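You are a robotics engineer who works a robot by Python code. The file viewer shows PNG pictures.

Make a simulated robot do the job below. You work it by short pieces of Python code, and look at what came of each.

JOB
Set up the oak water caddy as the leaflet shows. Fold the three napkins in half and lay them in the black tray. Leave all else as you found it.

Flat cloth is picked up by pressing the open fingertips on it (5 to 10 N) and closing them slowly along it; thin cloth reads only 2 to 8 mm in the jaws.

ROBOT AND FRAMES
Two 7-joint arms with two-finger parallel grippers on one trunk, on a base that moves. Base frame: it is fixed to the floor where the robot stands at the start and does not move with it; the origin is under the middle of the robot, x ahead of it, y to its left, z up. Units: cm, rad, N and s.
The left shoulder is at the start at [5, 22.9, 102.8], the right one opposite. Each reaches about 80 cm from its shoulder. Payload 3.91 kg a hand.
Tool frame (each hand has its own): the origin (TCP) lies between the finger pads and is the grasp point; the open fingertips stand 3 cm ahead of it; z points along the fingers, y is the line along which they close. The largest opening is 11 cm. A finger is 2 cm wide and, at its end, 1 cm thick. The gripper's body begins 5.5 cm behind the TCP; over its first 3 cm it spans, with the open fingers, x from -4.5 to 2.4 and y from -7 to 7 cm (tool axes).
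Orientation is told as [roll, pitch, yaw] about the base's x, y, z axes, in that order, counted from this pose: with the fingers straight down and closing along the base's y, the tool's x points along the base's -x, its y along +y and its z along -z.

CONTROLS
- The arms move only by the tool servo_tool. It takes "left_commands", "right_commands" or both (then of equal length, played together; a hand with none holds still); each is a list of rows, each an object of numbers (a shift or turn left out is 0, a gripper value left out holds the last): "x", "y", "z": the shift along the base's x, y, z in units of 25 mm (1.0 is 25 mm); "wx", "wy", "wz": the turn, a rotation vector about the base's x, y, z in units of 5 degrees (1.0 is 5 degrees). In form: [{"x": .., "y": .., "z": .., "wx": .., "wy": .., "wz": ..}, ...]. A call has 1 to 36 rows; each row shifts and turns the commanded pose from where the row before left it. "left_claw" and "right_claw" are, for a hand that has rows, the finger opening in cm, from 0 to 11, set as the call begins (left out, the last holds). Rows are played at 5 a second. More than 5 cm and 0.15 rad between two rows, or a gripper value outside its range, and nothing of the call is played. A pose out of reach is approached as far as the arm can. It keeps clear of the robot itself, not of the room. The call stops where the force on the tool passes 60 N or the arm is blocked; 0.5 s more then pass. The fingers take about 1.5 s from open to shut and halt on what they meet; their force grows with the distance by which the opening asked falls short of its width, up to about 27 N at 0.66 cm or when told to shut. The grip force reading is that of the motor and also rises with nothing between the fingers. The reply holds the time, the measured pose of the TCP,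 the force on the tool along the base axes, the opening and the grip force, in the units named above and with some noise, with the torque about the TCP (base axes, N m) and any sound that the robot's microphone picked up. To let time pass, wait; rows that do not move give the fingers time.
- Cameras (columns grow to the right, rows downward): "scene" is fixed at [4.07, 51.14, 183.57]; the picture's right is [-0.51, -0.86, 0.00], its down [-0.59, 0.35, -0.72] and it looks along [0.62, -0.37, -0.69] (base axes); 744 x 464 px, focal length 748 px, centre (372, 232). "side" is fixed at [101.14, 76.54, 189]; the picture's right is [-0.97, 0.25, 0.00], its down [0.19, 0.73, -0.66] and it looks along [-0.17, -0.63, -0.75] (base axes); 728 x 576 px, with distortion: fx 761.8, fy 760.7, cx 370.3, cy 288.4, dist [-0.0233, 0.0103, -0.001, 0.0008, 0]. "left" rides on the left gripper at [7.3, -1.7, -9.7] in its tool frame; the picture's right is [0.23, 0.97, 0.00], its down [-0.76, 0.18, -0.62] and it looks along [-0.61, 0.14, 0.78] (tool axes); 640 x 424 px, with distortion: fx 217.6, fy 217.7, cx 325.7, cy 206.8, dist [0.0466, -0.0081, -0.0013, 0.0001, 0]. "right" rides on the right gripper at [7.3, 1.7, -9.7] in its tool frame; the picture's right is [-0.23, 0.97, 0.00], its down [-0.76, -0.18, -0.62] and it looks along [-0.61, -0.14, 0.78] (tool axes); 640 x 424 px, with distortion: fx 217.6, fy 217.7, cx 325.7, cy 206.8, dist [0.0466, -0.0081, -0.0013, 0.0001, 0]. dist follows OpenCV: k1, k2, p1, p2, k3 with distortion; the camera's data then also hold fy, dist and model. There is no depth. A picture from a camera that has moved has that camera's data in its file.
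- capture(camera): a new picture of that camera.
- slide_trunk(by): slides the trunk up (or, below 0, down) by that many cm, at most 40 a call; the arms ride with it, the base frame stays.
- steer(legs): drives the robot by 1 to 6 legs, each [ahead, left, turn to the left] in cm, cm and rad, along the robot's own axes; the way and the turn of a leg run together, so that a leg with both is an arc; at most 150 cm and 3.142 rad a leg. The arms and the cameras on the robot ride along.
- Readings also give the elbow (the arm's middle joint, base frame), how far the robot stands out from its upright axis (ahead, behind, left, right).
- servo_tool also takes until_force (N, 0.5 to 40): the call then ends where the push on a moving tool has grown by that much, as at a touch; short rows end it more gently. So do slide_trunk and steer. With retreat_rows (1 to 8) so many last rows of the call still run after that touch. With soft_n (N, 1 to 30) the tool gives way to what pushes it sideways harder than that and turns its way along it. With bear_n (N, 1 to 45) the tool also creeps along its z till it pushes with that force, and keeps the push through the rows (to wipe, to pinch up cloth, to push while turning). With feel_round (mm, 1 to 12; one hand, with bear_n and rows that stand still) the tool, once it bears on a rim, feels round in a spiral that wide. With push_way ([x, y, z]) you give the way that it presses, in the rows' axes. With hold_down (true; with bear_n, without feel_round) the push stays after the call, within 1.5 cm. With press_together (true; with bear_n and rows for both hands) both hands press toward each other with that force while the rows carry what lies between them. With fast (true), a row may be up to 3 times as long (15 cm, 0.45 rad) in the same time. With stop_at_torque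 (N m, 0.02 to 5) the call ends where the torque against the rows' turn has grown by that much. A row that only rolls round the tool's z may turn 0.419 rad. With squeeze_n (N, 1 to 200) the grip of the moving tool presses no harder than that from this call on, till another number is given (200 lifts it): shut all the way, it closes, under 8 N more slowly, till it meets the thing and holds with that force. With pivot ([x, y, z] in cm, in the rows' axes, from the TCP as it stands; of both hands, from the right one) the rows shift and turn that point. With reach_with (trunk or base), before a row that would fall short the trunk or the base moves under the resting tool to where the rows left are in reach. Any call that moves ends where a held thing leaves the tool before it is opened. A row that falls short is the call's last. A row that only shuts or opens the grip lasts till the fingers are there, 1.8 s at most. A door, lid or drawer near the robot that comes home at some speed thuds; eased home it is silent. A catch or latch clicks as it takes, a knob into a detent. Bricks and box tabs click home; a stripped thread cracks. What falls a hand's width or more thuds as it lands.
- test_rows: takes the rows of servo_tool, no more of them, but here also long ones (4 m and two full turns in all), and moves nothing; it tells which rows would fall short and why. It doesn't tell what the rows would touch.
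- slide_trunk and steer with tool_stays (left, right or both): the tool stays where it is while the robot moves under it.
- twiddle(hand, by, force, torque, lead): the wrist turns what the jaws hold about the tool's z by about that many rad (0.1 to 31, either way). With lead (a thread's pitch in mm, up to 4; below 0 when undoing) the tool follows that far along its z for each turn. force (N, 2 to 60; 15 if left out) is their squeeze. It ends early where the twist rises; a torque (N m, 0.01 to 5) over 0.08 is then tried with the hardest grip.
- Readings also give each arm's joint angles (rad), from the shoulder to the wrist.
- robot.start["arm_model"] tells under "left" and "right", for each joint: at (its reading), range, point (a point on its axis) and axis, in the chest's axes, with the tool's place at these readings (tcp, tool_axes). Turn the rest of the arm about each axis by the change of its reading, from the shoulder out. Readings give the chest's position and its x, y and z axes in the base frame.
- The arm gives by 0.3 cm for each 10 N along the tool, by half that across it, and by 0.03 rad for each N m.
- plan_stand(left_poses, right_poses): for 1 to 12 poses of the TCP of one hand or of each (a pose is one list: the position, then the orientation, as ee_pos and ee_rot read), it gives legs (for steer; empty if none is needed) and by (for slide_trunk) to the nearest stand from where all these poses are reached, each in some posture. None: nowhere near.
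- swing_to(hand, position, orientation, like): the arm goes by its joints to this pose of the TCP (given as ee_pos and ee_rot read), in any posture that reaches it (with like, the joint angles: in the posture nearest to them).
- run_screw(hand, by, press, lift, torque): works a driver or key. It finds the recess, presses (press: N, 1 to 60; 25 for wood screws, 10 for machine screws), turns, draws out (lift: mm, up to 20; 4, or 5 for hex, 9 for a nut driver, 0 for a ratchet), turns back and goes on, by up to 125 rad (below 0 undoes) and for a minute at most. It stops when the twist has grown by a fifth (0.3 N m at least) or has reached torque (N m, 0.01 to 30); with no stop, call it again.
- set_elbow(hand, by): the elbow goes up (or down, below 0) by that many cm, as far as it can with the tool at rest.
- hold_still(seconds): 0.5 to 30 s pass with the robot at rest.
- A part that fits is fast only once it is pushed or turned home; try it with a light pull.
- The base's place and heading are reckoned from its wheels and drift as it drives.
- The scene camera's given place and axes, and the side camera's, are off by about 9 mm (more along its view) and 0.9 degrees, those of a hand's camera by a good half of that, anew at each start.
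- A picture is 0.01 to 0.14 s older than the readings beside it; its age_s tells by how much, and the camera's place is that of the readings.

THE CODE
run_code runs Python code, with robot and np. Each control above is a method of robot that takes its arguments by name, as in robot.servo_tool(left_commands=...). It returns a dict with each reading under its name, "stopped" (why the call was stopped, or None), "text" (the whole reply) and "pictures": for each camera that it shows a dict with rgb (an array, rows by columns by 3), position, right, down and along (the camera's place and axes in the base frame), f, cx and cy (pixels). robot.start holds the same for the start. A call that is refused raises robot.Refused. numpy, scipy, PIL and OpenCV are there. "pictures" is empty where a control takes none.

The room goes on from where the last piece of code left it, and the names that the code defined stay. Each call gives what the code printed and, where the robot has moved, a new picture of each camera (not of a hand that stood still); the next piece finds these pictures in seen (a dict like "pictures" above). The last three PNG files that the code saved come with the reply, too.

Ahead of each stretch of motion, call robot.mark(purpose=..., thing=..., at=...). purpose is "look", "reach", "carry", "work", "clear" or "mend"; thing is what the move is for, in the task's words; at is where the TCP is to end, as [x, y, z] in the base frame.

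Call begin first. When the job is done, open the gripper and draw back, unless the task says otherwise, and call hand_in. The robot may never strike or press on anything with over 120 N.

Request:
begin()

```text
The code runs in /workdir/runs/start0.
clock: 0.0
left_ee_pos: [39.97, 11.47, 102.79]
left_ee_rot: [-0.007, 0.004, 0.0]
left_force: [0.0, 0.0, 0.0]
left_ft_torque: [0.0, 0.0, 0.0]
left_finger_gap: 11.02
left_grasp_force: 0.0
left_joint angles: [2.128, 0.595, -1.648, 1.784, 2.079, -1.7, 1.206]
left_elbow: [27.81, 38.59, 116.81]
right_ee_pos: [35.4, -21.6, 105.02]
right_ee_rot: [-0.005, 0.005, 0.004]
right_force: [0.0, 0.0, 0.0]
right_ft_torque: [0.0, 0.0, 0.0]
right_finger_gap: 11.02
right_grasp_force: 0.1
right_joint angles: [2.489, 0.885, -1.951, 1.965, -0.923, 1.703, -2.136]
right_elbow: [18.42, -45.67, 119.11]
trunk travel left (down, up): [-24.8, 25.5]
robot x, y, heading: [-0.16, 0.03, -0.0]
stands out: [44.0, 30.0, 45.0, 52.0]
chest position: [-0.01, 0.0, 102.78]
chest axes: [[1.0, 0.0, 0.0], [0.0, 1.0, 0.0], [0.0, 0.0, 1.0]]
at 0 s; pictures: scene, right, left, side
```

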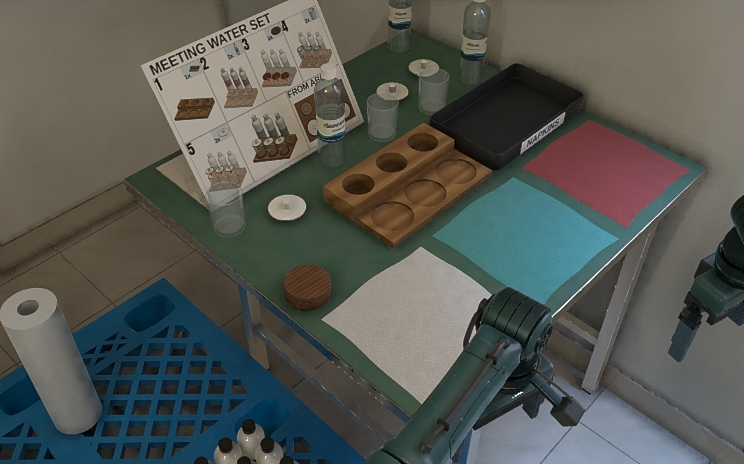

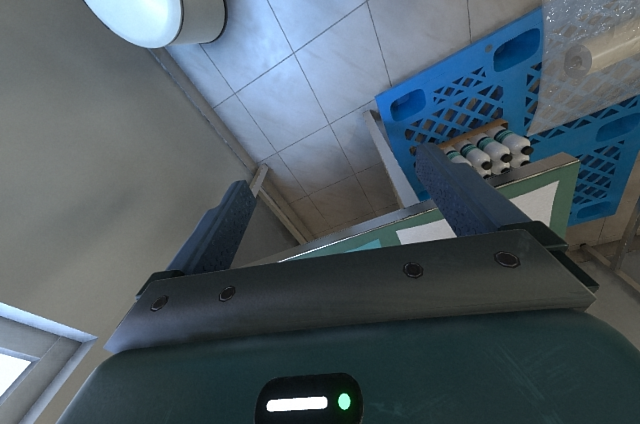

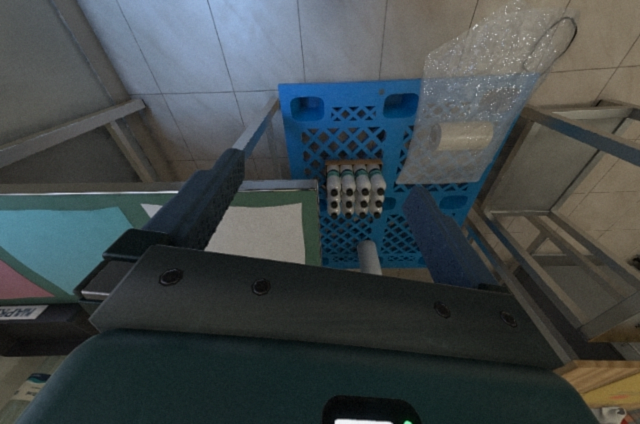

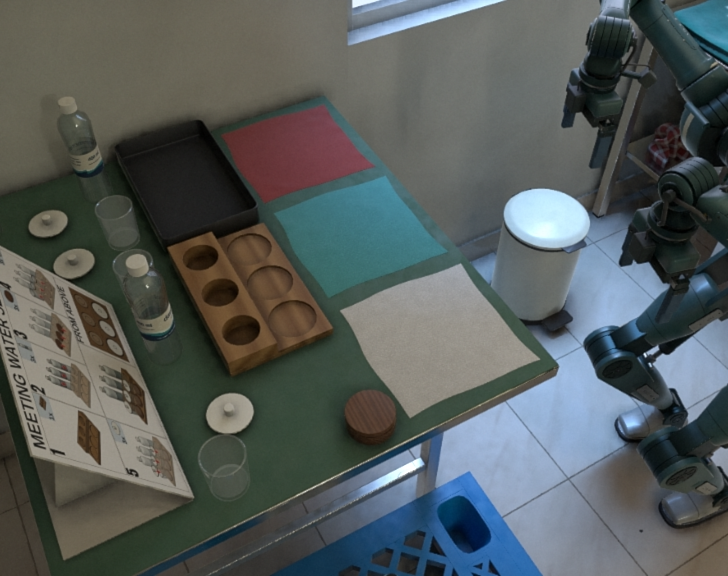

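```python
from PIL import Image
import cv2, json
P=robot.start['pictures']
print(robot.start.keys())
for k,v in P.items():
    print(k,{a:b for a,b in v.items() if a!='rgb'})
def crop(p,box,s,name):
    im=Image.fromarray(p['rgb'] if isinstance(p,dict) else p).crop(box)
    im=im.resize((int(im.width*s),int(im.height*s)),Image.LANCZOS); im.save(name); return im
crop(P['scene'],(130,0,380,220),5,'a.png')
im=Image.fromarray(P['side']['rgb']).crop((0,230,210,530)).resize((840,1200),Image.LANCZOS).rotate(-100,expand=True,resample=Image.BICUBIC); im.save('b.png')
print(robot.start['arm_model'])
```

```text
dict_keys(['stopped', 'text', 'clock', 'left_ee_pos', 'left_ee_rot', 'left_force', 'left_ft_torque', 'left_finger_gap', 'left_grasp_force', 'left_joint angles', 'left_elbow', 'right_ee_pos', 'right_ee_rot', 'right_force', 'right_ft_torque', 'right_finger_gap', 'right_grasp_force', 'right_joint angles', 'right_elbow', 'trunk travel left (down, up)', 'robot x, y, heading', 'stands out', 'chest position', 'chest axes', 'pictures', 'arm_model'])
scene {'position': array([  4.07,  51.14, 183.57]), 'right': array([-0.5119, -0.8591,  0.    ]), 'down': array([-0.593 ,  0.3533, -0.7235]), 'along': array([ 0.6216, -0.3704, -0.6903]), 'f': 748.5, 'cx': 372.0, 'cy': 232.0, 'age_s': 0.117}
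right {'position': array([ 28.09, -19.89, 114.71]), 'right': array([ 0.2249,  0.9744, -0.006 ]), 'down': array([ 0.7639, -0.1725,  0.6217]), 'along': array([ 0.6048, -0.1445, -0.7832]), 'f': 217.6, 'cx': 325.7, 'cy': 206.8, 'fy': 217.7, 'dist': array([ 0.0466, -0.0081, -0.0013,  0.0001,  0.    ]), 'model': 'radial', 'age_s': 0.037}
left {'position': array([ 32.64,   9.89, 112.6 ]), 'right': array([-0.2259,  0.9741, -0.0062]), 'down': array([0.763 , 0.1808, 0.6206]), 'along': array([ 0.6057,  0.1355, -0.7841]), 'f': 217.6, 'cx': 325.7, 'cy': 206.8, 'fy': 217.7, 'dist': array([ 0.0466, -0.0081, -0.0013,  0.0001,  0.    ]), 'model': 'radial', 'age_s': 0.027}
side {'position': array([101.14,  76.54, 189.  ]), 'right': array([-0.9674,  0.2531,  0.    ]), 'down': array([ 0.191 ,  0.7301, -0.656 ]), 'along': array([-0.1661, -0.6347, -0.7547]), 'f': 761.8, 'cx': 370.3, 'cy': 288.4, 'fy': 760.7, 'dist': array([-0.0233,  0.0103, -0.001 ,  0.0008,  0.    ]), 'model': 'radial', 'age_s': 0.102}
{'left': {'at': [2.12808, 0.59463, -1.64672, 1.7839, 2.07939, -1.69908, 1.20655], 'range': [[-1.15192, 2.96706], [-0.40143, 2.56563], [-2.56563, 2.56563], [0.03491, 2.51327], [-2.86234, 2.86234], [-2.00713, 2.00713], [-3.00197, 3.00197]], 'point': [[5.0, 16.46, 0.0], [5.0, 22.9, 0.0], [11.54, 28.11, 4.07], [27.82, 38.61, 14.04], [32.81, 30.47, 16.28], [40.03, 11.59, 18.99], [40.01, 11.55, 13.49]], 'axis': [[0.0, -1.0, 0.0], [-0.5289, 0.0, 0.8487], [-0.703, -0.5602, -0.4382], [0.4913, 0.0629, -0.8687], [-0.3539, 0.9258, -0.1332], [-0.9344, -0.3563, 0.0062], [0.004, 0.0071, 1.0]], 'slides': [False, False, False, False, False, False, False], 'tcp': [39.96, 11.45, -0.01], 'tool_axes': [[-1.0, 0.0, 0.004], [-0.0001, 1.0, -0.0071], [-0.004, -0.0071, -1.0]]}, 'right': {'at': [2.48849, 0.88506, -1.95198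, 1.96489, -0.92415, 1.70362, -2.13558], 'range': [[-1.15192, 2.96706], [-0.40143, 2.56563], [-2.56563, 2.56563], [0.03491, 2.51327], [-2.86234, 2.86234], [-2.00713, 2.00713], [-3.00197, 3.00197]], 'point': [[5.0, -16.46, 0.0], [5.0, -22.9, 0.0], [8.58, -30.1, 4.68], [18.39, -45.72, 16.28], [24.74, -38.63, 18.67], [35.51, -21.5, 21.22], [35.48, -21.53, 15.72]], 'axis': [[0.0, -1.0, 0.0], [0.7942, 0.0, -0.6077], [0.3848, -0.7739, 0.5029], [-0.5622, 0.2356, 0.7927], [0.5282, 0.8399, 0.125], [-0.8466, 0.5322, 0.0015], [-0.0053, -0.0056, -1.0]], 'slides': [False, False, False, False, False, False, False], 'tcp': [35.41, -21.6, 2.22], 'tool_axes': [[-1.0, -0.0037, 0.0053], [-0.0037, 1.0, -0.0056], [-0.0053, -0.0056, -1.0]]}}
at 0 s; pictures: a.png, b.png
```

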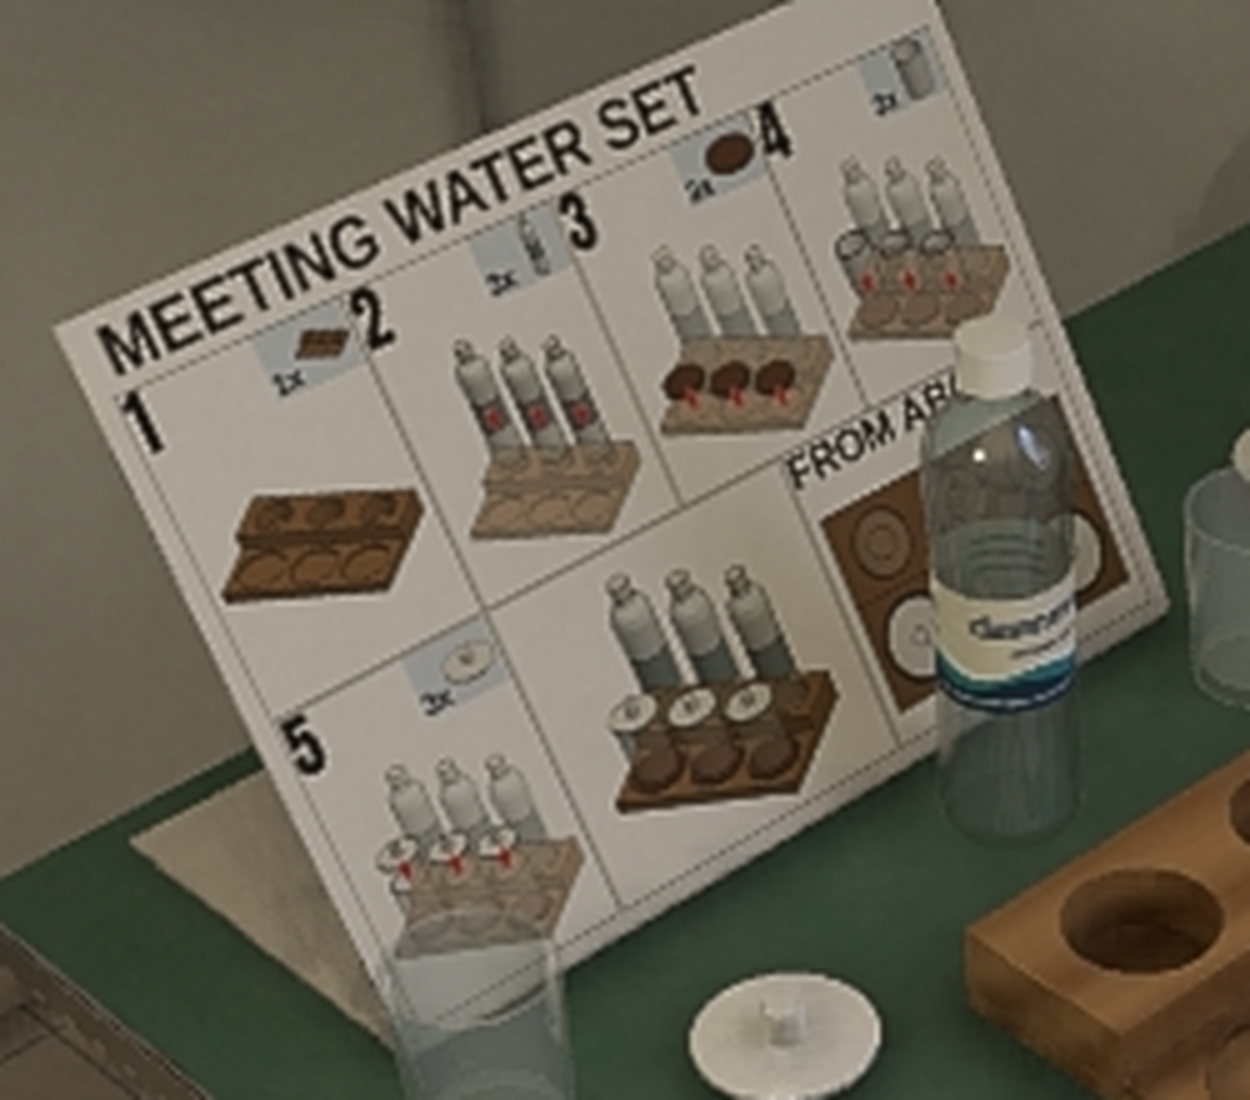

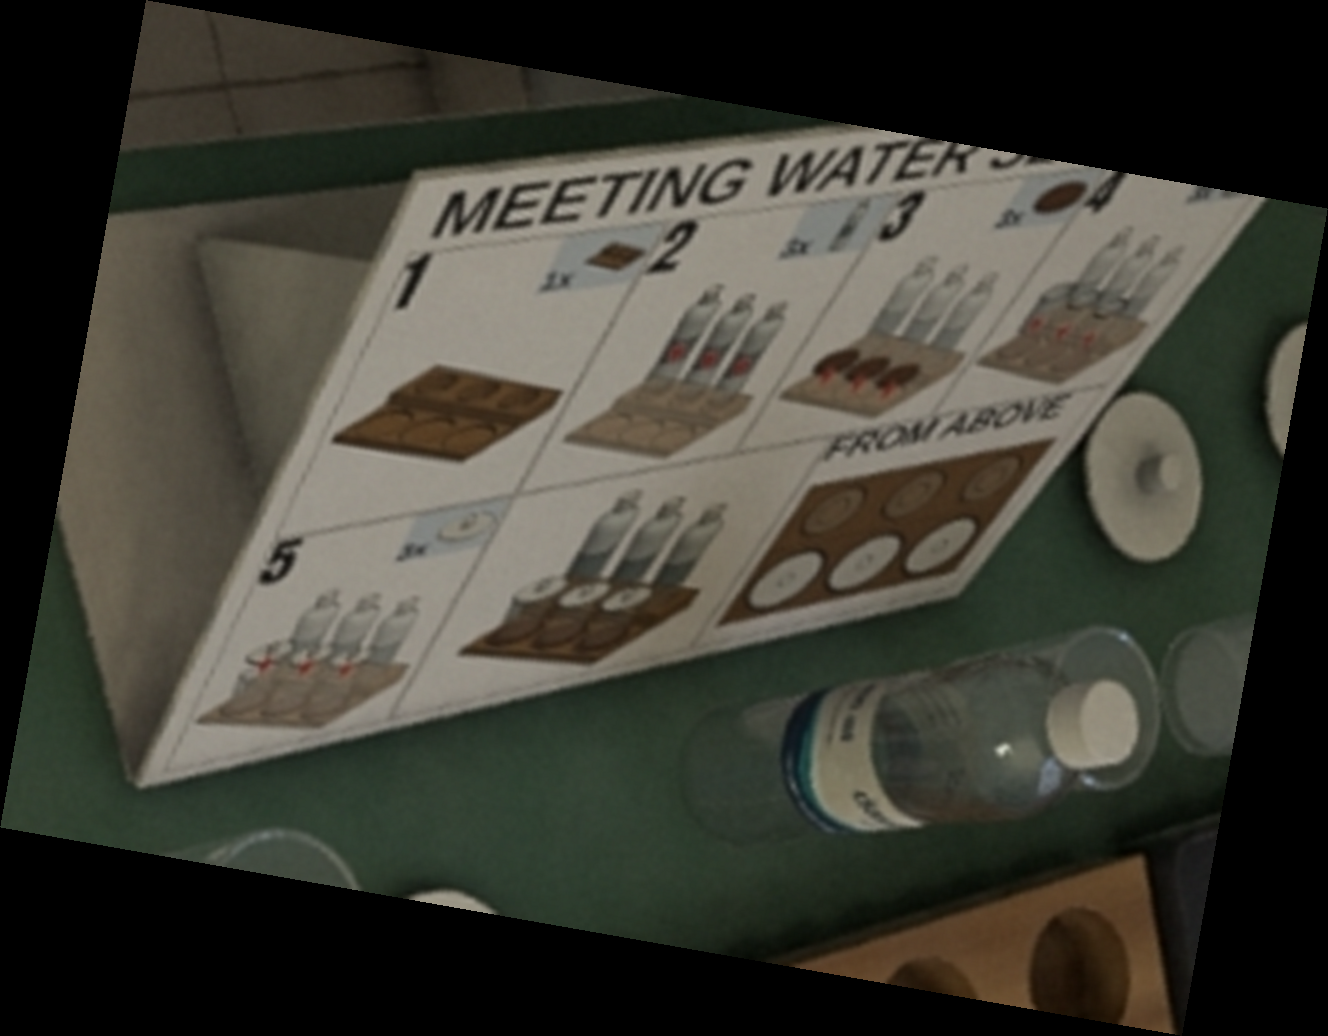

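```python
def avg(cam,n=8):
    ims=[]
    for i in range(n):
        r=robot.capture(camera=cam); p=r['pictures'][cam]; ims.append(p['rgb'].astype(float))
    q=dict(p); q['rgb']=np.clip(np.mean(ims,0)+.5,0,255).astype(np.uint8); return q
S0=avg('scene'); D0=avg('side')
def gam(rgb,g=0.7): return (255*(rgb/255.)**g).astype(np.uint8)
def cropg(p,box,s,name,g=0.75,step=None):
    from PIL import ImageDraw
    rgb=p['rgb'] if isinstance(p,dict) else p
    im=Image.fromarray(gam(rgb,g)).crop(box)
    im=im.resize((int(im.width*s),int(im.height*s)),Image.BICUBIC)
    if step:
        d=ImageDraw.Draw(im)
        for x in range((box[0]//step+1)*step,box[2],step):
            X=(x+.5-box[0])*s; d.line([(X,0),(X,8)],fill=(255,255,0)); d.text((X+2,8),str(x),fill=(255,255,0))
        for y in range((box[1]//step+1)*step,box[3],step):
            Y=(y+.5-box[1])*s; d.line([(0,Y),(8,Y)],fill=(255,255,0)); d.text((10,Y-4),str(y),fill=(255,255,0))
    im.save(name); return im
cropg(S0,(300,0,620,260),4,'a.png',step=20)
cropg(D0,(0,80,340,400),4,'b.png',step=20)
cropg(S0,(180,150,480,340),4,'c.png',step=20)
```

```text
at 0 s; pictures: a.png, b.png, c.png
```

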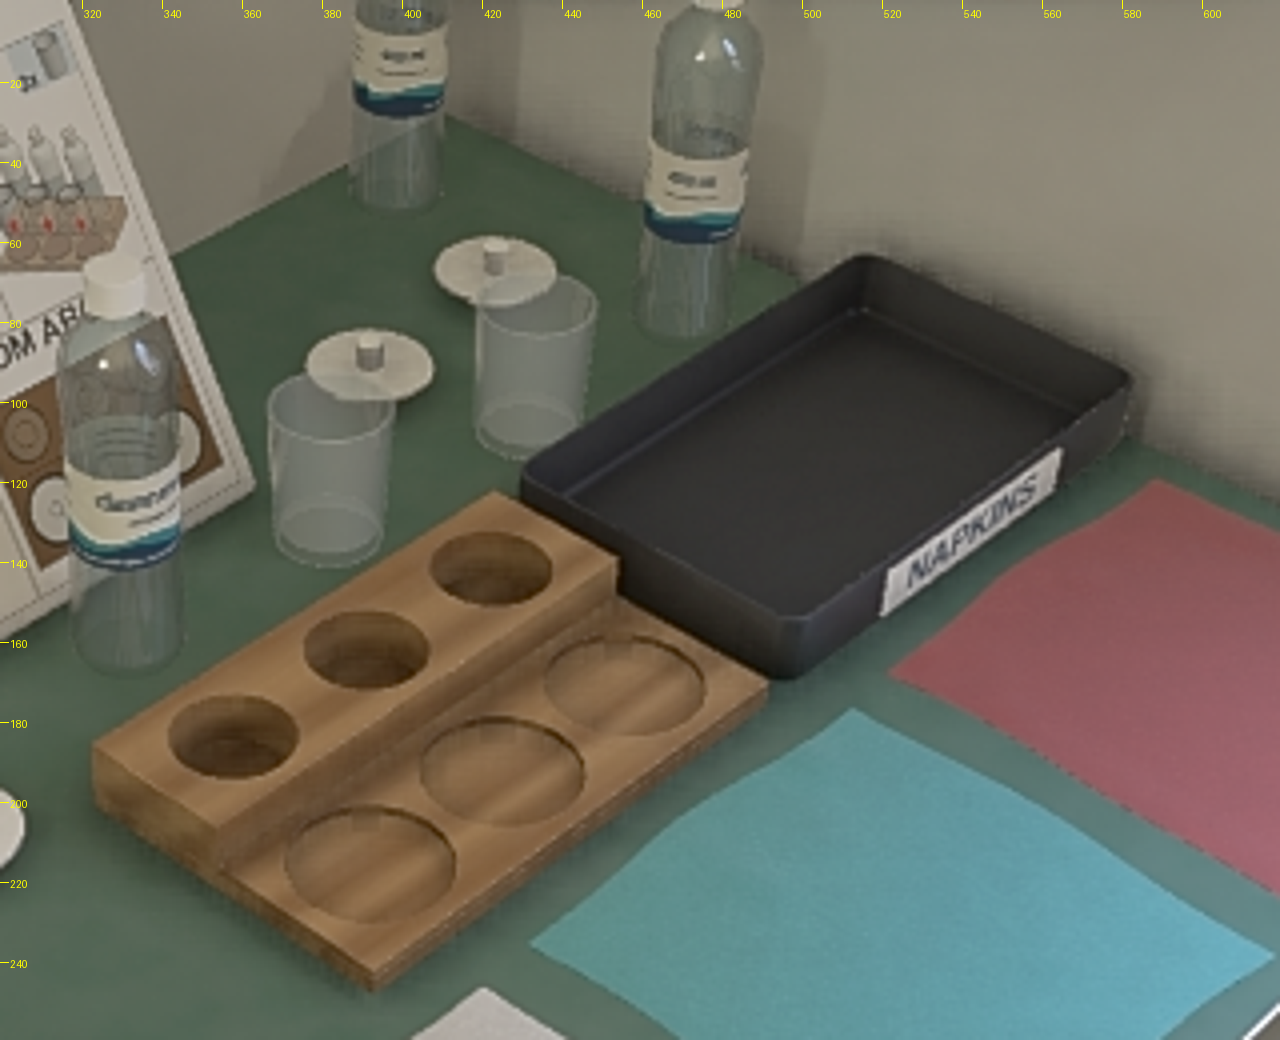

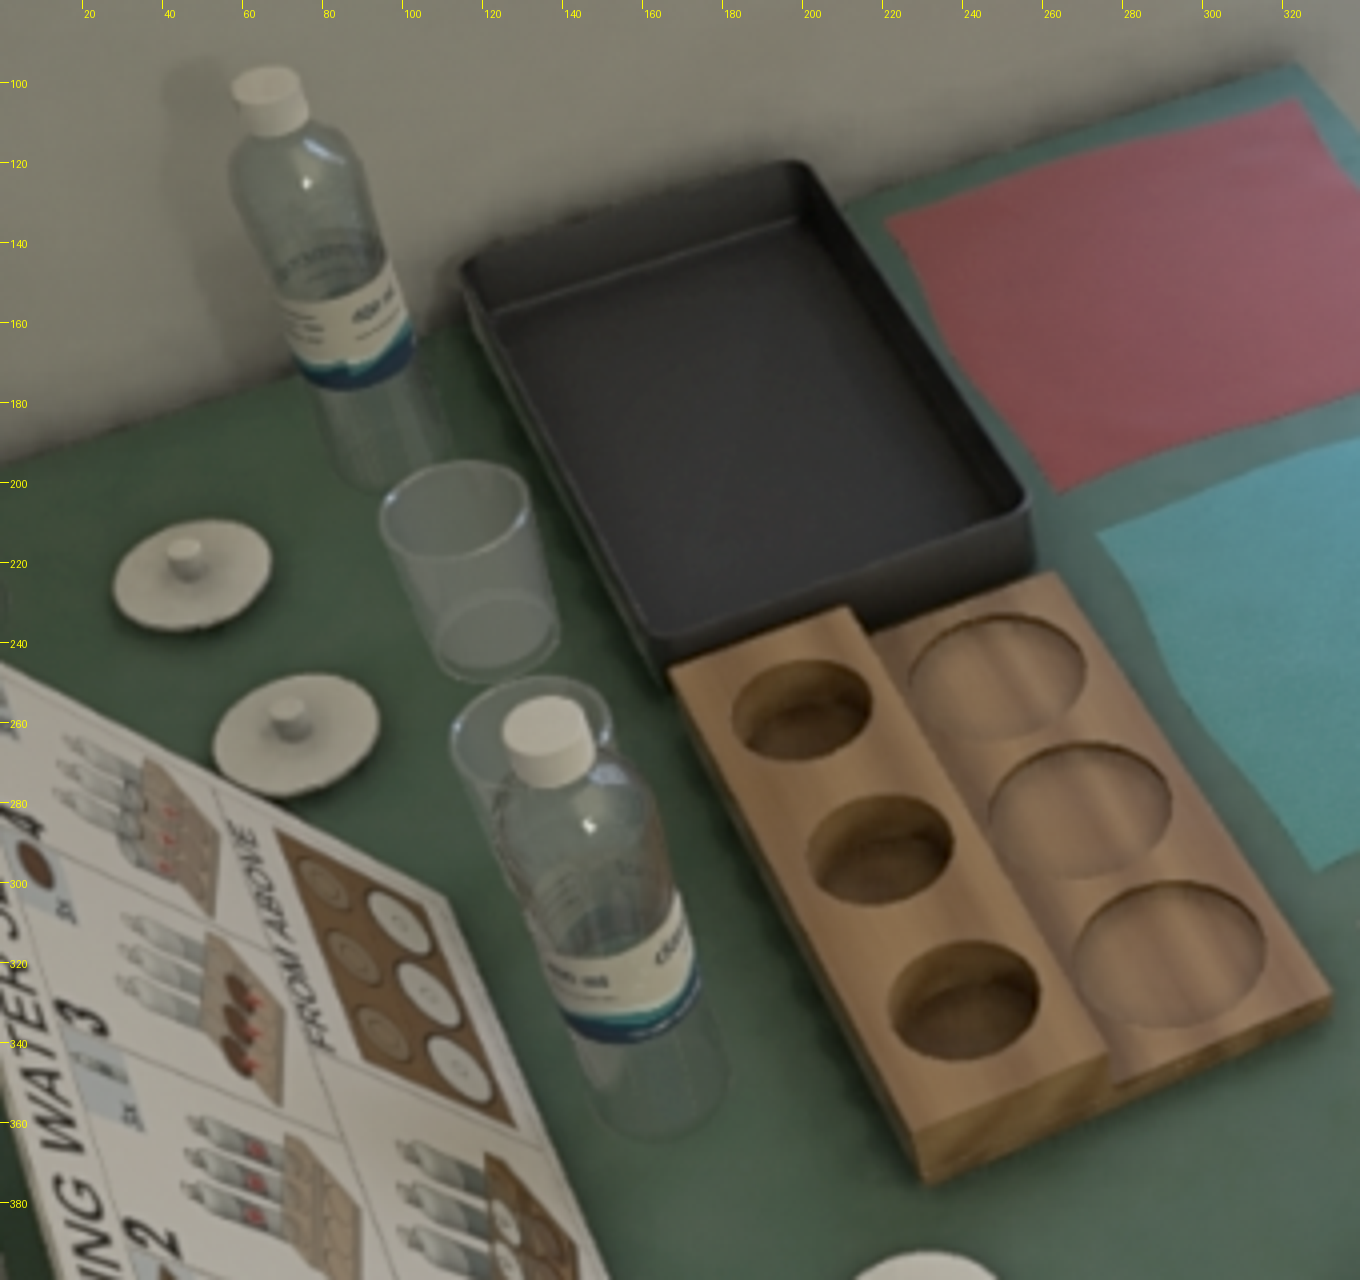

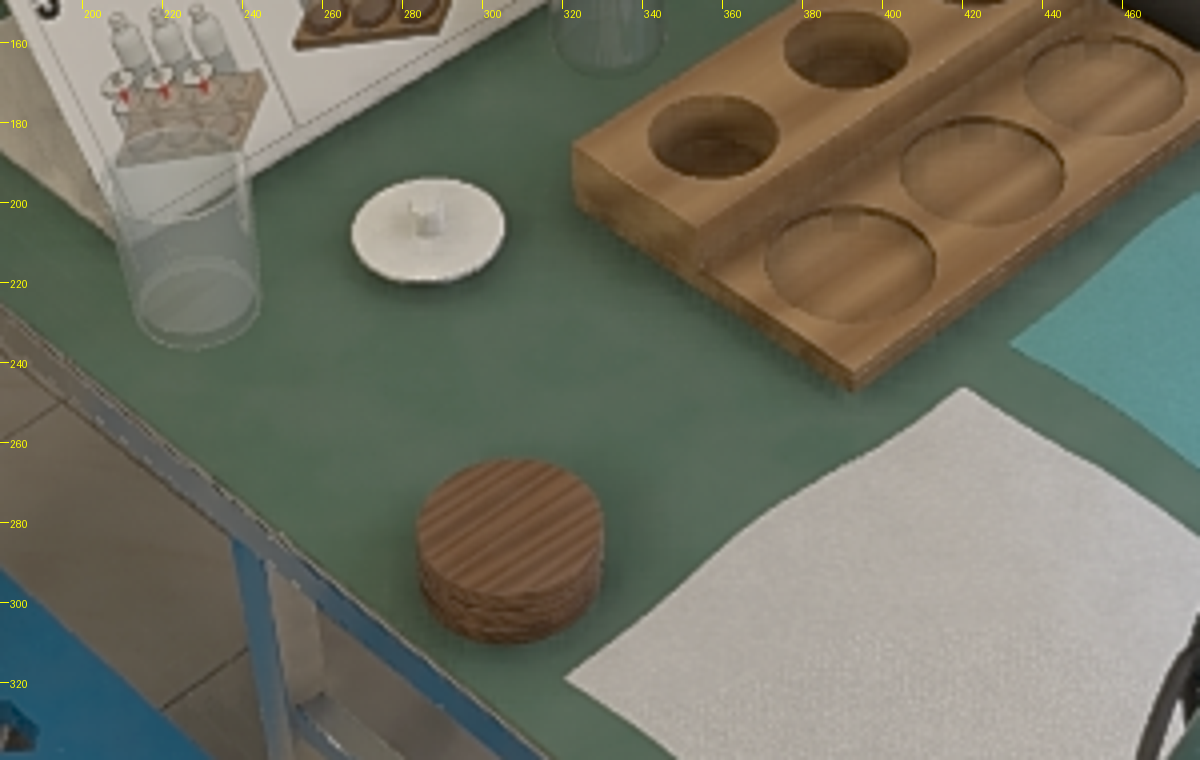

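```python
def Kd(p):
    K=np.array([[p['f'],0,p['cx']],[0,p.get('fy',p['f']),p['cy']],[0,0,1.]]); return K,np.array(p.get('dist',np.zeros(5)),float)
def Rm(p): return np.array([p['right'],p['down'],p['along']],float)
def ray(p,uv):
    K,d=Kd(p); n=cv2.undistortPointsIter(np.array([[uv]],float),K,d,None,None,(3,50,1e-9))[0,0]
    v=Rm(p).T@np.array([n[0],n[1],1]); return np.array(p['position'],float),v/np.linalg.norm(v)
def proj(p,X):
    X=np.atleast_2d(np.array(X,float)); K,d=Kd(p); c=(X-p['position'])@Rm(p).T
    x=c[:,0]/c[:,2]; y=c[:,1]/c[:,2]; r2=x*x+y*y; k=1+d[0]*r2+d[1]*r2**2+d[4]*r2**3
    xd=x*k+2*d[2]*x*y+d[3]*(r2+2*x*x); yd=y*k+d[2]*(r2+2*y*y)+2*d[3]*x*y
    return np.c_[K[0,0]*xd+K[0,2],K[1,1]*yd+K[1,2]]
def onz(p,uv,z):
    o,v=ray(p,uv); return o+v*(z-o[2])/v[2]
def tri(*obs):
    A=np.zeros((3,3));b=np.zeros(3);L=[]
    for p,uv in obs:
        o,v=ray(p,uv);M=np.eye(3)-np.outer(v,v);A+=M;b+=M@o;L.append((o,M))
    X=np.linalg.solve(A,b); return X,max(np.linalg.norm(M@(X-o)) for o,M in L)
def cp(X,Y,box,s): return (box[0]+X/s-.5,box[1]+Y/s-.5)
a=lambda X,Y:cp(X,Y,(300,0),4); b=lambda X,Y:cp(X,Y,(0,80),4); c=lambda X,Y:cp(X,Y,(180,150),4)
C={'cadBL':(a(94,744),b(920,1128)),'cadBR':(a(496,491),b(670,668)),'cadMR':(a(617,556),b(846,605)),'cadML':(a(216,826),b(1106,1053)),
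'cadFL':(a(373,973),b(1332,993)),'cadFR':(a(768,683),b(1054,571)),
'hL':(a(234,736),b(964,1000)),'hM':(a(366,650),b(880,849)),'hR':(a(491,568),b(802,710)),
'rL':(a(370,864),b(1169,953)),'rM':(a(502,771),b(1080,810)),'rR':(a(625,684),b(997,677)),
'redBL':(a(889,673),b(1059,493)),'redBR':(a(1157,479),b(885,218)),'tealBR':(a(853,708),b(1097,533)),'tealBL':(a(530,944),b(1318,872)),
'lidA':(a(496,245),b(184,550)),'lidB':(a(370,339),b(288,709)),'glassR':(a(536,304),b(455,509)),'glassM':(a(331,407),b(531,731)),
'cap1':(a(114,270),b(545,724)),
}
np.set_printoptions(precision=2,suppress=True,linewidth=160)
for k,(u,v) in C.items(): print(k,*tri((S0,u),(D0,v)))
cropg(D0,(170,250,570,520),3.5,'a.png',step=20)
cropg(D0,(200,80,500,320),4,'b.png',step=20)
cropg(S0,(400,100,744,440),3.5,'c.png',step=20)
```

```text
cadBL [104.96   2.14  89.47] 0.008503318303907253
cadBR [112.52 -26.37  89.46] 0.020485797594169648
cadMR [104.26 -28.42  89.54] 0.08854814858707817
cadML [97.09 -0.14 89.01] 0.09179723580742556
cadFL [87.07 -2.77 86.43] 0.03435885472980614
cadFR [ 94.36 -31.11  86.79] 0.09006953686361135
hL [102.32  -4.18  89.13] 0.03715287420914675
hM [104.64 -13.24  89.25] 0.029801483431580802
hR [106.99 -22.36  89.36] 0.06492163222170712
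rL [93.4  -6.56 86.55] 0.010293281945521614
rM [ 95.74 -15.69  86.64] 0.07008573254462212
rR [ 98.09 -24.81  86.74] 0.09103237158280755
redBL [ 93.11 -38.21  85.33] 0.14348177578642196
redBR [ 98.72 -61.94  85.75] 0.04825454962659189
tealBR [ 91.77 -34.77  85.39] 0.12612704183771678
tealBL [ 85.98 -10.8   85.11] 0.14843588514345787
lidA [134.51 -41.02  88.72] 0.0549264779284941
lidB [129.73 -29.09  88.62] 0.06461824451944449
glassR [120.67 -34.18  94.22] 0.022387502248021045
glassM [118.07 -19.31  94.06] 0.005090722306101934
cap1 [115.03  -5.25 108.26] 0.03935822737311563
at 0 s; pictures: a.png, b.png, c.png
```

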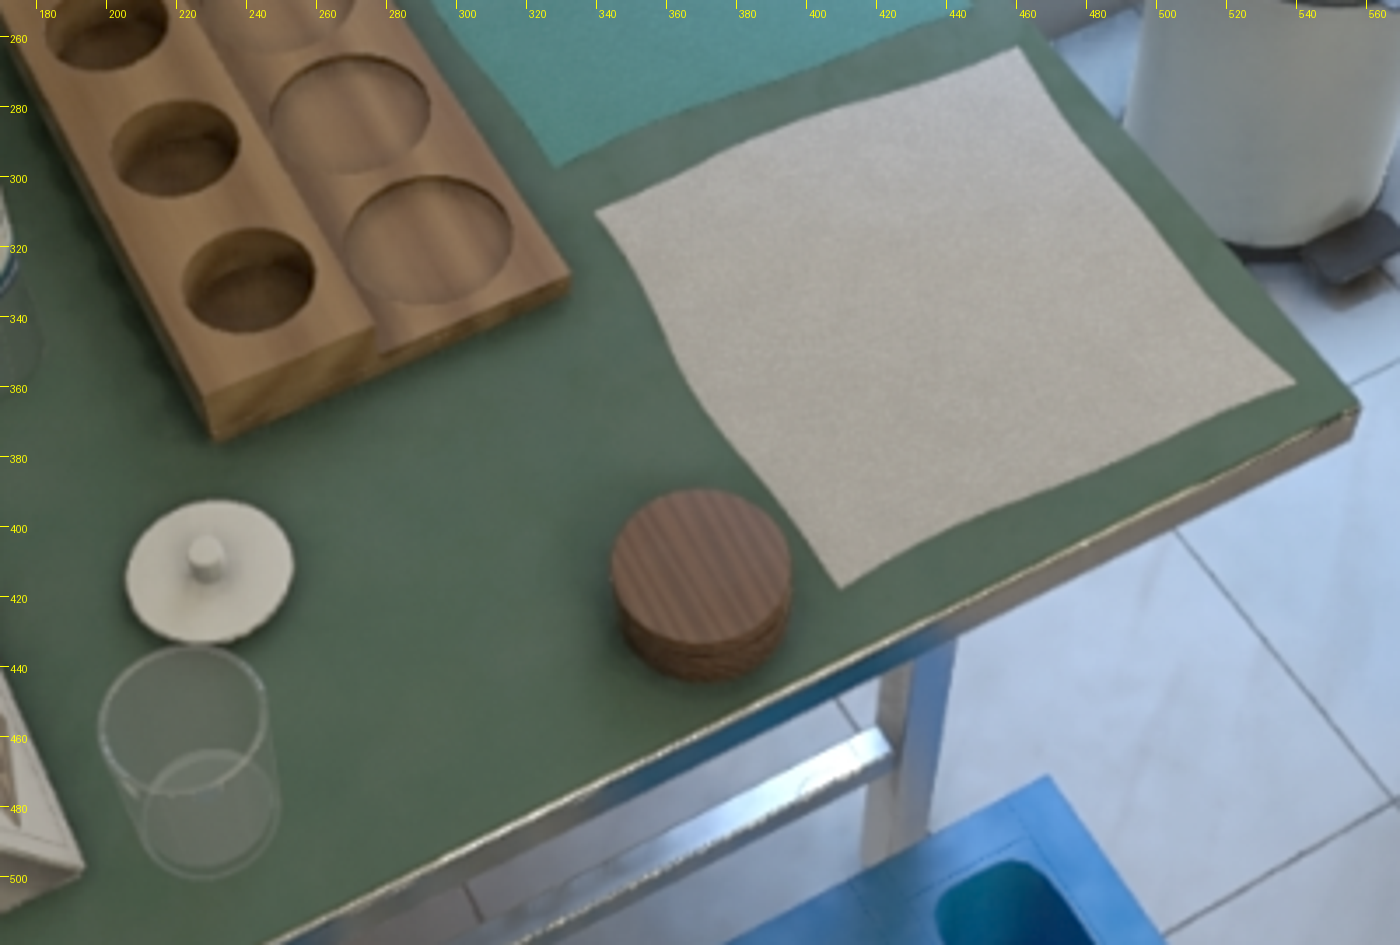

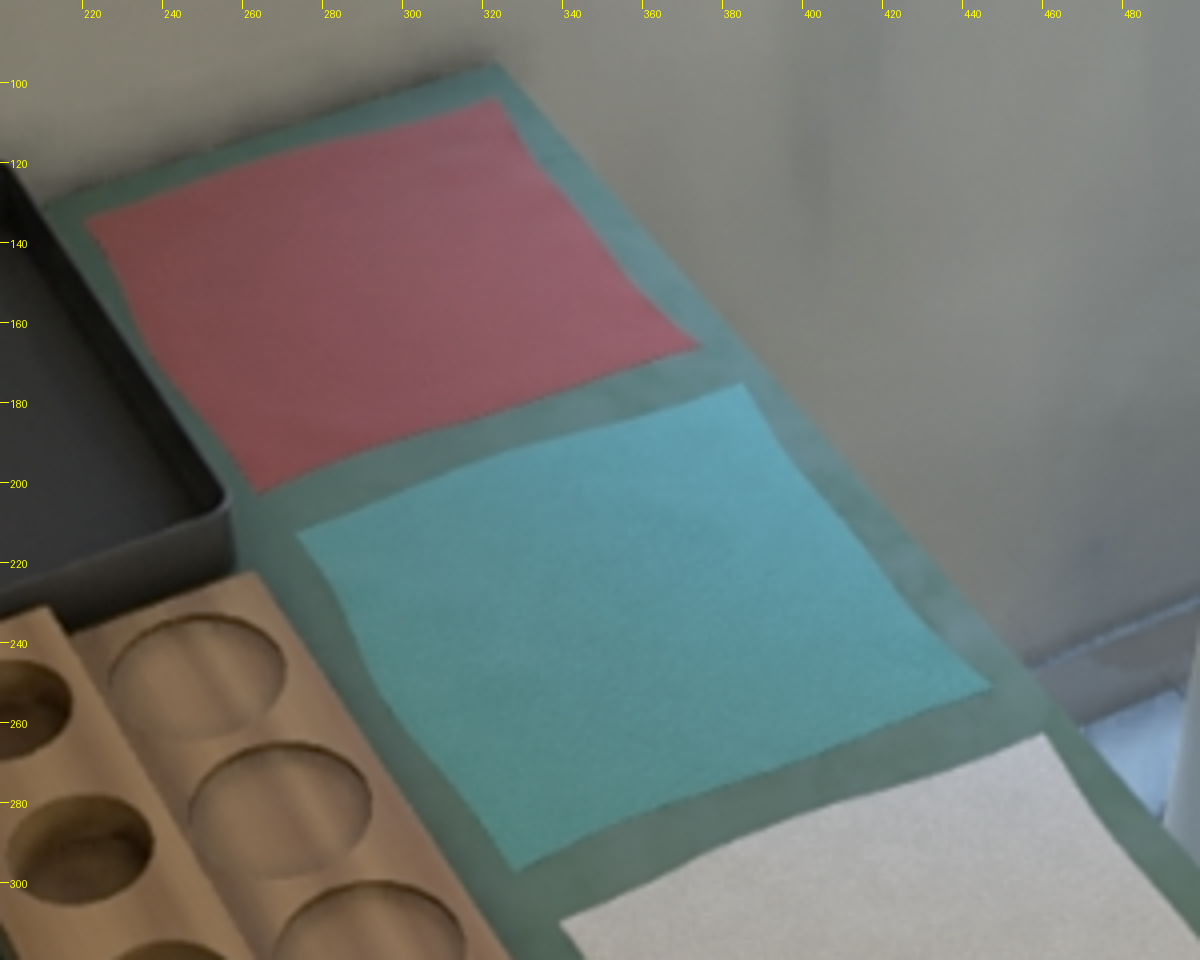

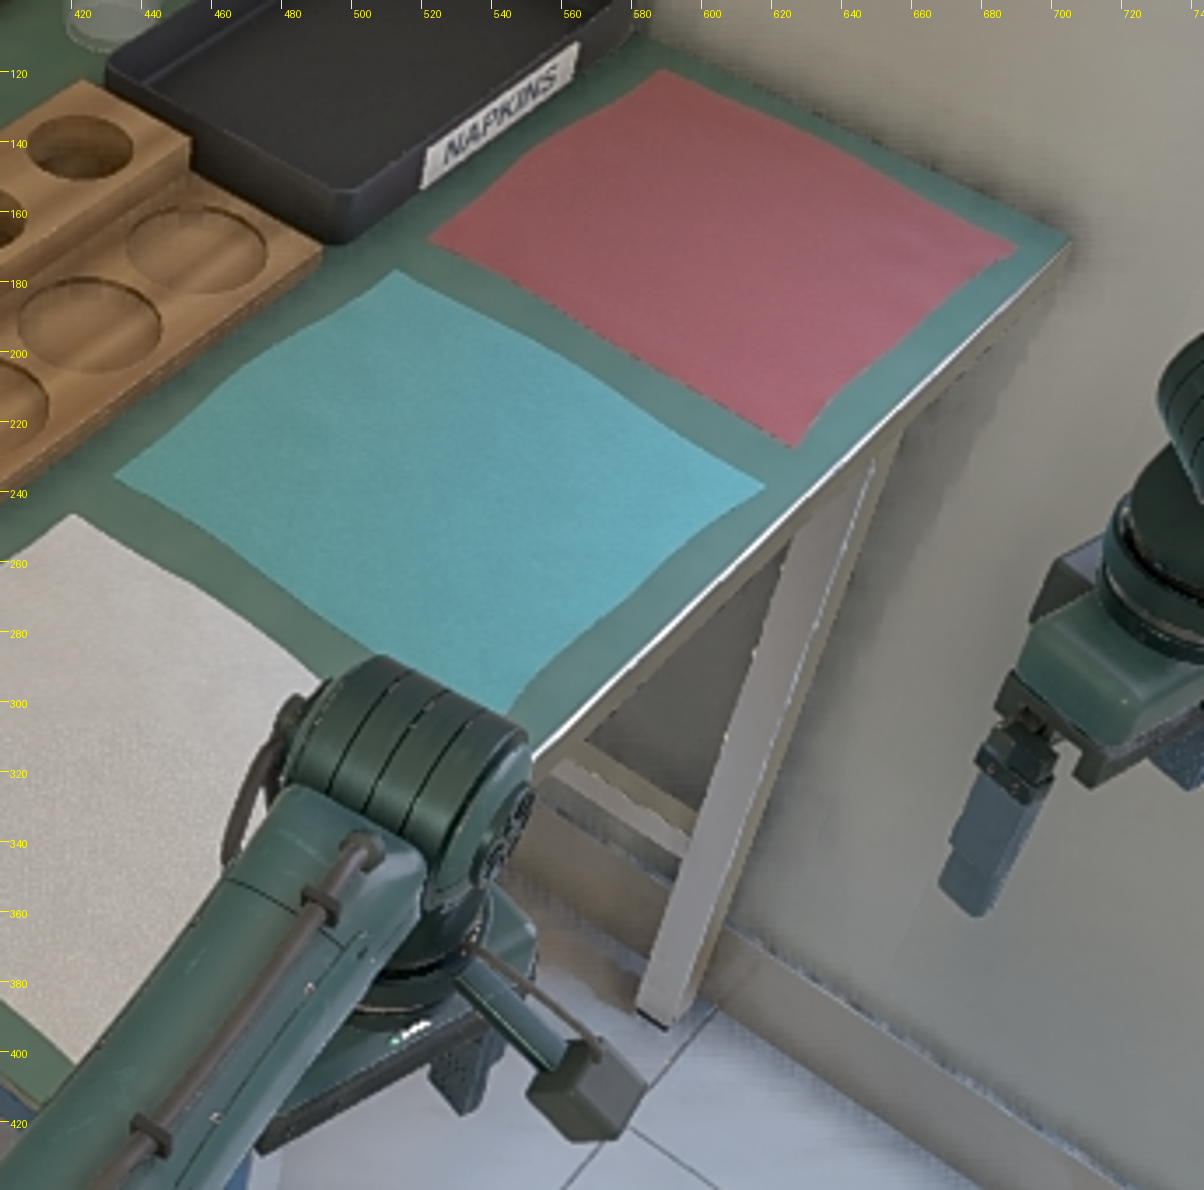

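```python
a2=lambda X,Y:cp(X,Y,(170,250),3.5); b2=lambda X,Y:cp(X,Y,(200,80),4); c2=lambda X,Y:cp(X,Y,(400,100),3.5)
C.update({'tabFR':(c2(1070,238),b2(495,62)),'redFR':(c2(1017,247),b2(499,98)),'redFL':(c2(794,448),b2(701,346)),'tealFR':(c2(766,486),b2(743,383)),
'whBR':(c(963,387),a2(595,212)),'whBL':(c(565,678),a2(840,589)),'coast':(c(511,526),a2(701,565)),'lidC':(c(427,203),a2(205,548)),'glassL':(c(177,175),a2(183,720))})
for k in list(C)[-9:]: print(k,*tri((S0,C[k][0]),(D0,C[k][1])))
for n,uv in dict(tabFL=a2(1358,405),whFL=a2(1297,381),whFR=a2(1018,46),tealFL=b2(992,687)).items(): print(n,onz(D0,uv,85))
print('tabBL',onz(S0,(125,180),85.2),'tabBR',onz(S0,a(445,115),85.8))
def topmap(p,z,x0=40,x1=160,y0=-80,y1=40,s=8,th=0,o=(0,0)):
    from PIL import ImageDraw
    xs=x1-(np.arange(int((x1-x0)*s))+.5)/s; ys=y1-(np.arange(int((y1-y0)*s))+.5)/s
    XX,YY=np.meshgrid(xs,ys,indexing='ij')
    ct,st=np.cos(th),np.sin(th)
    W=np.c_[o[0]+ct*XX.ravel()-st*YY.ravel(),o[1]+st*XX.ravel()+ct*YY.ravel(),np.full(XX.size,z)]
    uv=proj(p,W); cz=(W-p['position'])@np.array(p['along']); uv[cz<1]=-100
    cc=(W-p['position'])@Rm(p).T; uv[(cc[:,0]**2+cc[:,1]**2)>4*cc[:,2]**2]=-100
    uv=uv.astype(np.float32)
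    im=Image.fromarray(gam(cv2.remap(p['rgb'],uv[:,0].reshape(XX.shape),uv[:,1].reshape(XX.shape),cv2.INTER_CUBIC),.75))
    d=ImageDraw.Draw(im); g=10 if s<15 else (5 if s<30 else 2)
    for x in range(int(np.ceil(x0/g))*g,int(x1)+1,g):
        d.text((2,(x1-x)*s-5),str(x),fill=(255,255,0))
        for y in range(int(np.ceil(y0/g))*g,int(y1)+1,g):
            X,Y=(y1-y)*s,(x1-x)*s; d.line([(X-3,Y),(X+3,Y)],fill=(255,255,0)); d.line([(X,Y-3),(X,Y+3)],fill=(255,255,0))
    for y in range(int(np.ceil(y0/g))*g,int(y1)+1,g): d.text(((y1-y)*s-6,2),str(y),fill=(255,255,0))
    return im
TH=np.radians(14.3)
topmap(S0,85.3,th=TH,x0=45,x1=155,y0=-100,y1=20,s=9).save('a.png'); topmap(D0,85.3,th=TH,x0=45,x1=155,y0=-100,y1=20,s=9).save('b.png')
topmap(D0,0,th=TH,x0=-60,x1=140,y0=-130,y1=70,s=4).save('c.png')
```

```text
tabFR [ 73.75 -71.51  85.08] 0.12692482932344015
redFR [ 74.4  -67.46  85.55] 0.1889739318880308
redFL [ 68.71 -43.95  85.1 ] 0.21662616785581798
tealFR [ 67.34 -40.57  85.04] 0.20104825481268665
whBR [84.81 -7.43 85.05] 0.06238342074093851
whBL [79.07 16.64 84.72] 0.03299262231407973
coast [85.33 15.79 87.96] 0.023873327774987678
lidC [106.38   9.48  87.94] 0.05527598441010644
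glassL [108.05  20.97  93.53] 0.029833884360267078
tabFL [52.4  13.39 85.  ]
whFL [54.66 11.35 85.  ]
whFR [ 60.4  -12.84  85.  ]
tealFL [ 61.79 -16.24  85.  ]
tabBL [131.9   34.01  85.2 ] tabBR [153.99 -50.14  85.8 ]
at 0 s; pictures: a.png, b.png, c.png
```

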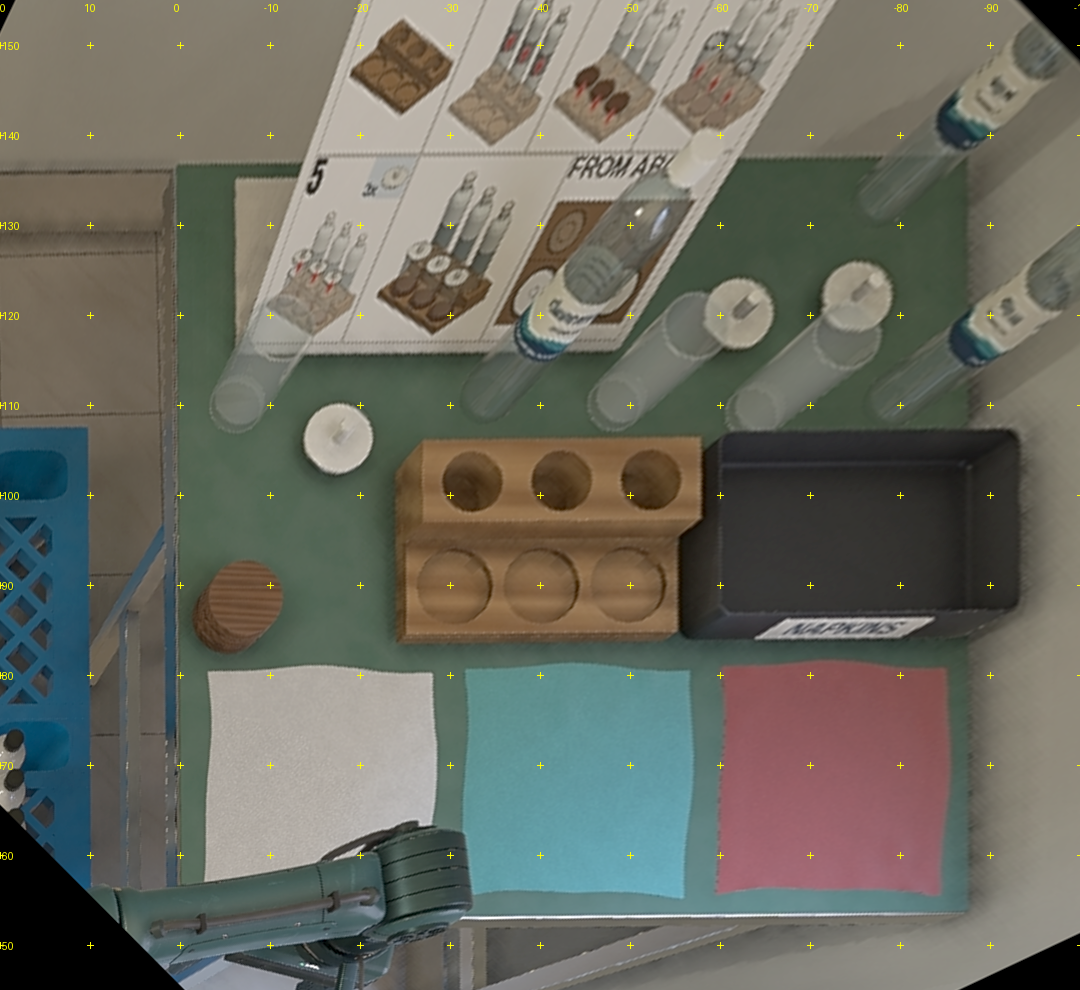

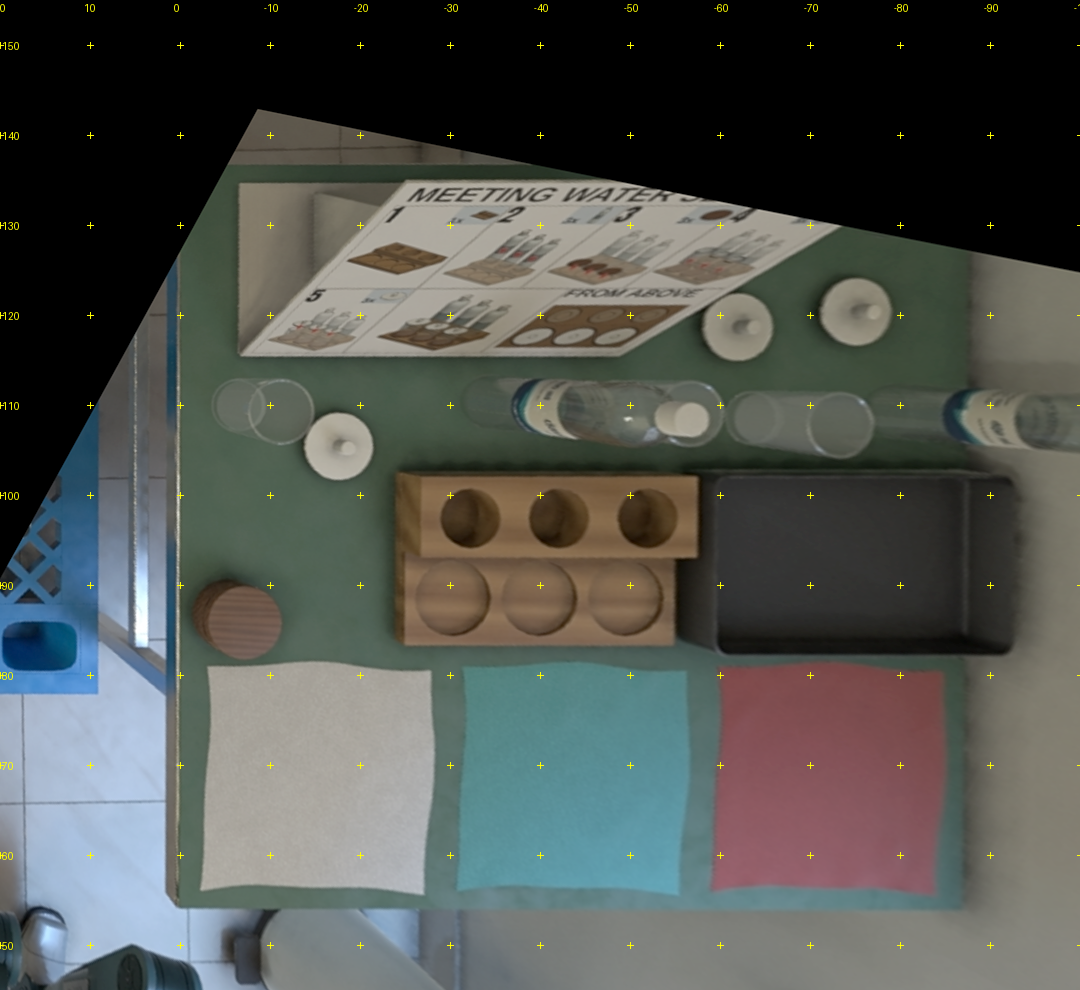

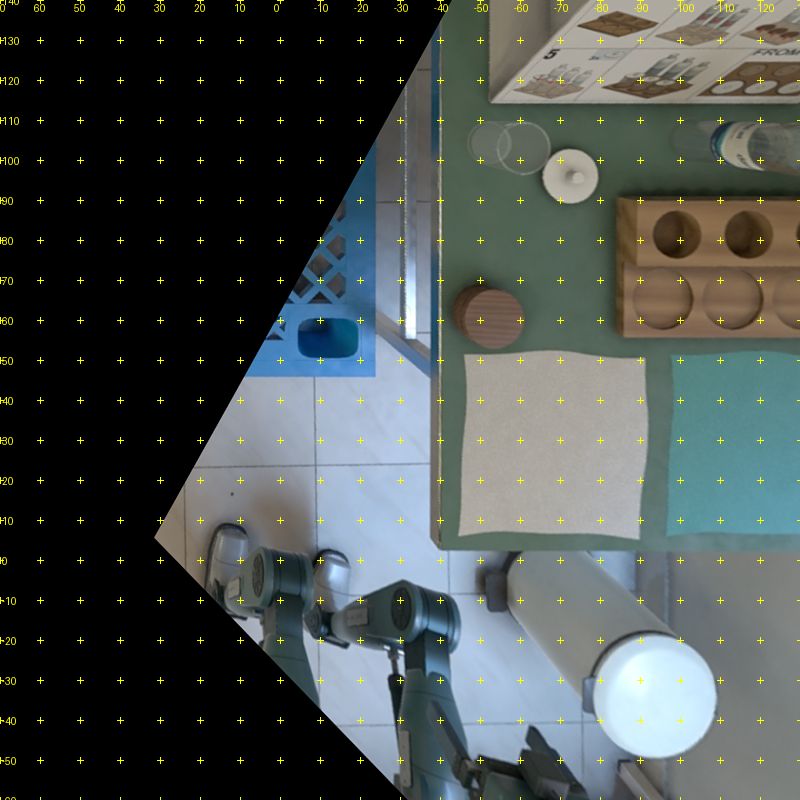

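```python
cropg(D0,(480,0,728,576),2.2,'a.png',step=40)
from scipy.spatial.transform import Rotation as Rot
def T2B(u,v): return np.array([np.cos(TH)*u-np.sin(TH)*v,np.sin(TH)*u+np.cos(TH)*v])
def B2T(x,y): return np.array([np.cos(TH)*x+np.sin(TH)*y,-np.sin(TH)*x+np.cos(TH)*y])
for pose in [[*T2B(133,-78),102,0,-1.4,TH],[*T2B(121,-75),89,0,-0.7,TH],[*T2B(110,-48),91,0,0,TH]]:
    r=robot.plan_stand(right_poses=[pose]); print(r['text'])
print(robot.start['text'])
cropg(S0,(275,255,340,320),14,'b.png',step=10)
cropg(D0,(335,380,405,455),13,'c.png',step=10)
```

```text
legs: None
by: None
legs: None
by: None
legs: [[45.0, -37.5, 0.0], [0.0, 0.0, 1.571]]
by: -10.0
clock: 0.0
left_ee_pos: [39.97, 11.47, 102.79]
left_ee_rot: [-0.007, 0.004, 0.0]
left_force: [0.0, 0.0, 0.0]
left_ft_torque: [0.0, 0.0, 0.0]
left_finger_gap: 11.02
left_grasp_force: 0.0
left_joint angles: [2.128, 0.595, -1.648, 1.784, 2.079, -1.7, 1.206]
left_elbow: [27.81, 38.59, 116.81]
right_ee_pos: [35.4, -21.6, 105.02]
right_ee_rot: [-0.005, 0.005, 0.004]
right_force: [0.0, 0.0, 0.0]
right_ft_torque: [0.0, 0.0, 0.0]
right_finger_gap: 11.02
right_grasp_force: 0.1
right_joint angles: [2.489, 0.885, -1.951, 1.965, -0.923, 1.703, -2.136]
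right_elbow: [18.42, -45.67, 119.11]
trunk travel left (down, up): [-24.8, 25.5]
robot x, y, heading: [-0.16, 0.03, -0.0]
stands out: [44.0, 30.0, 45.0, 52.0]
chest position: [-0.01, 0.0, 102.78]
chest axes: [[1.0, 0.0, 0.0], [0.0, 1.0, 0.0], [0.0, 0.0, 1.0]]
at 0 s; pictures: scene, side, a.png, b.png, c.png
```

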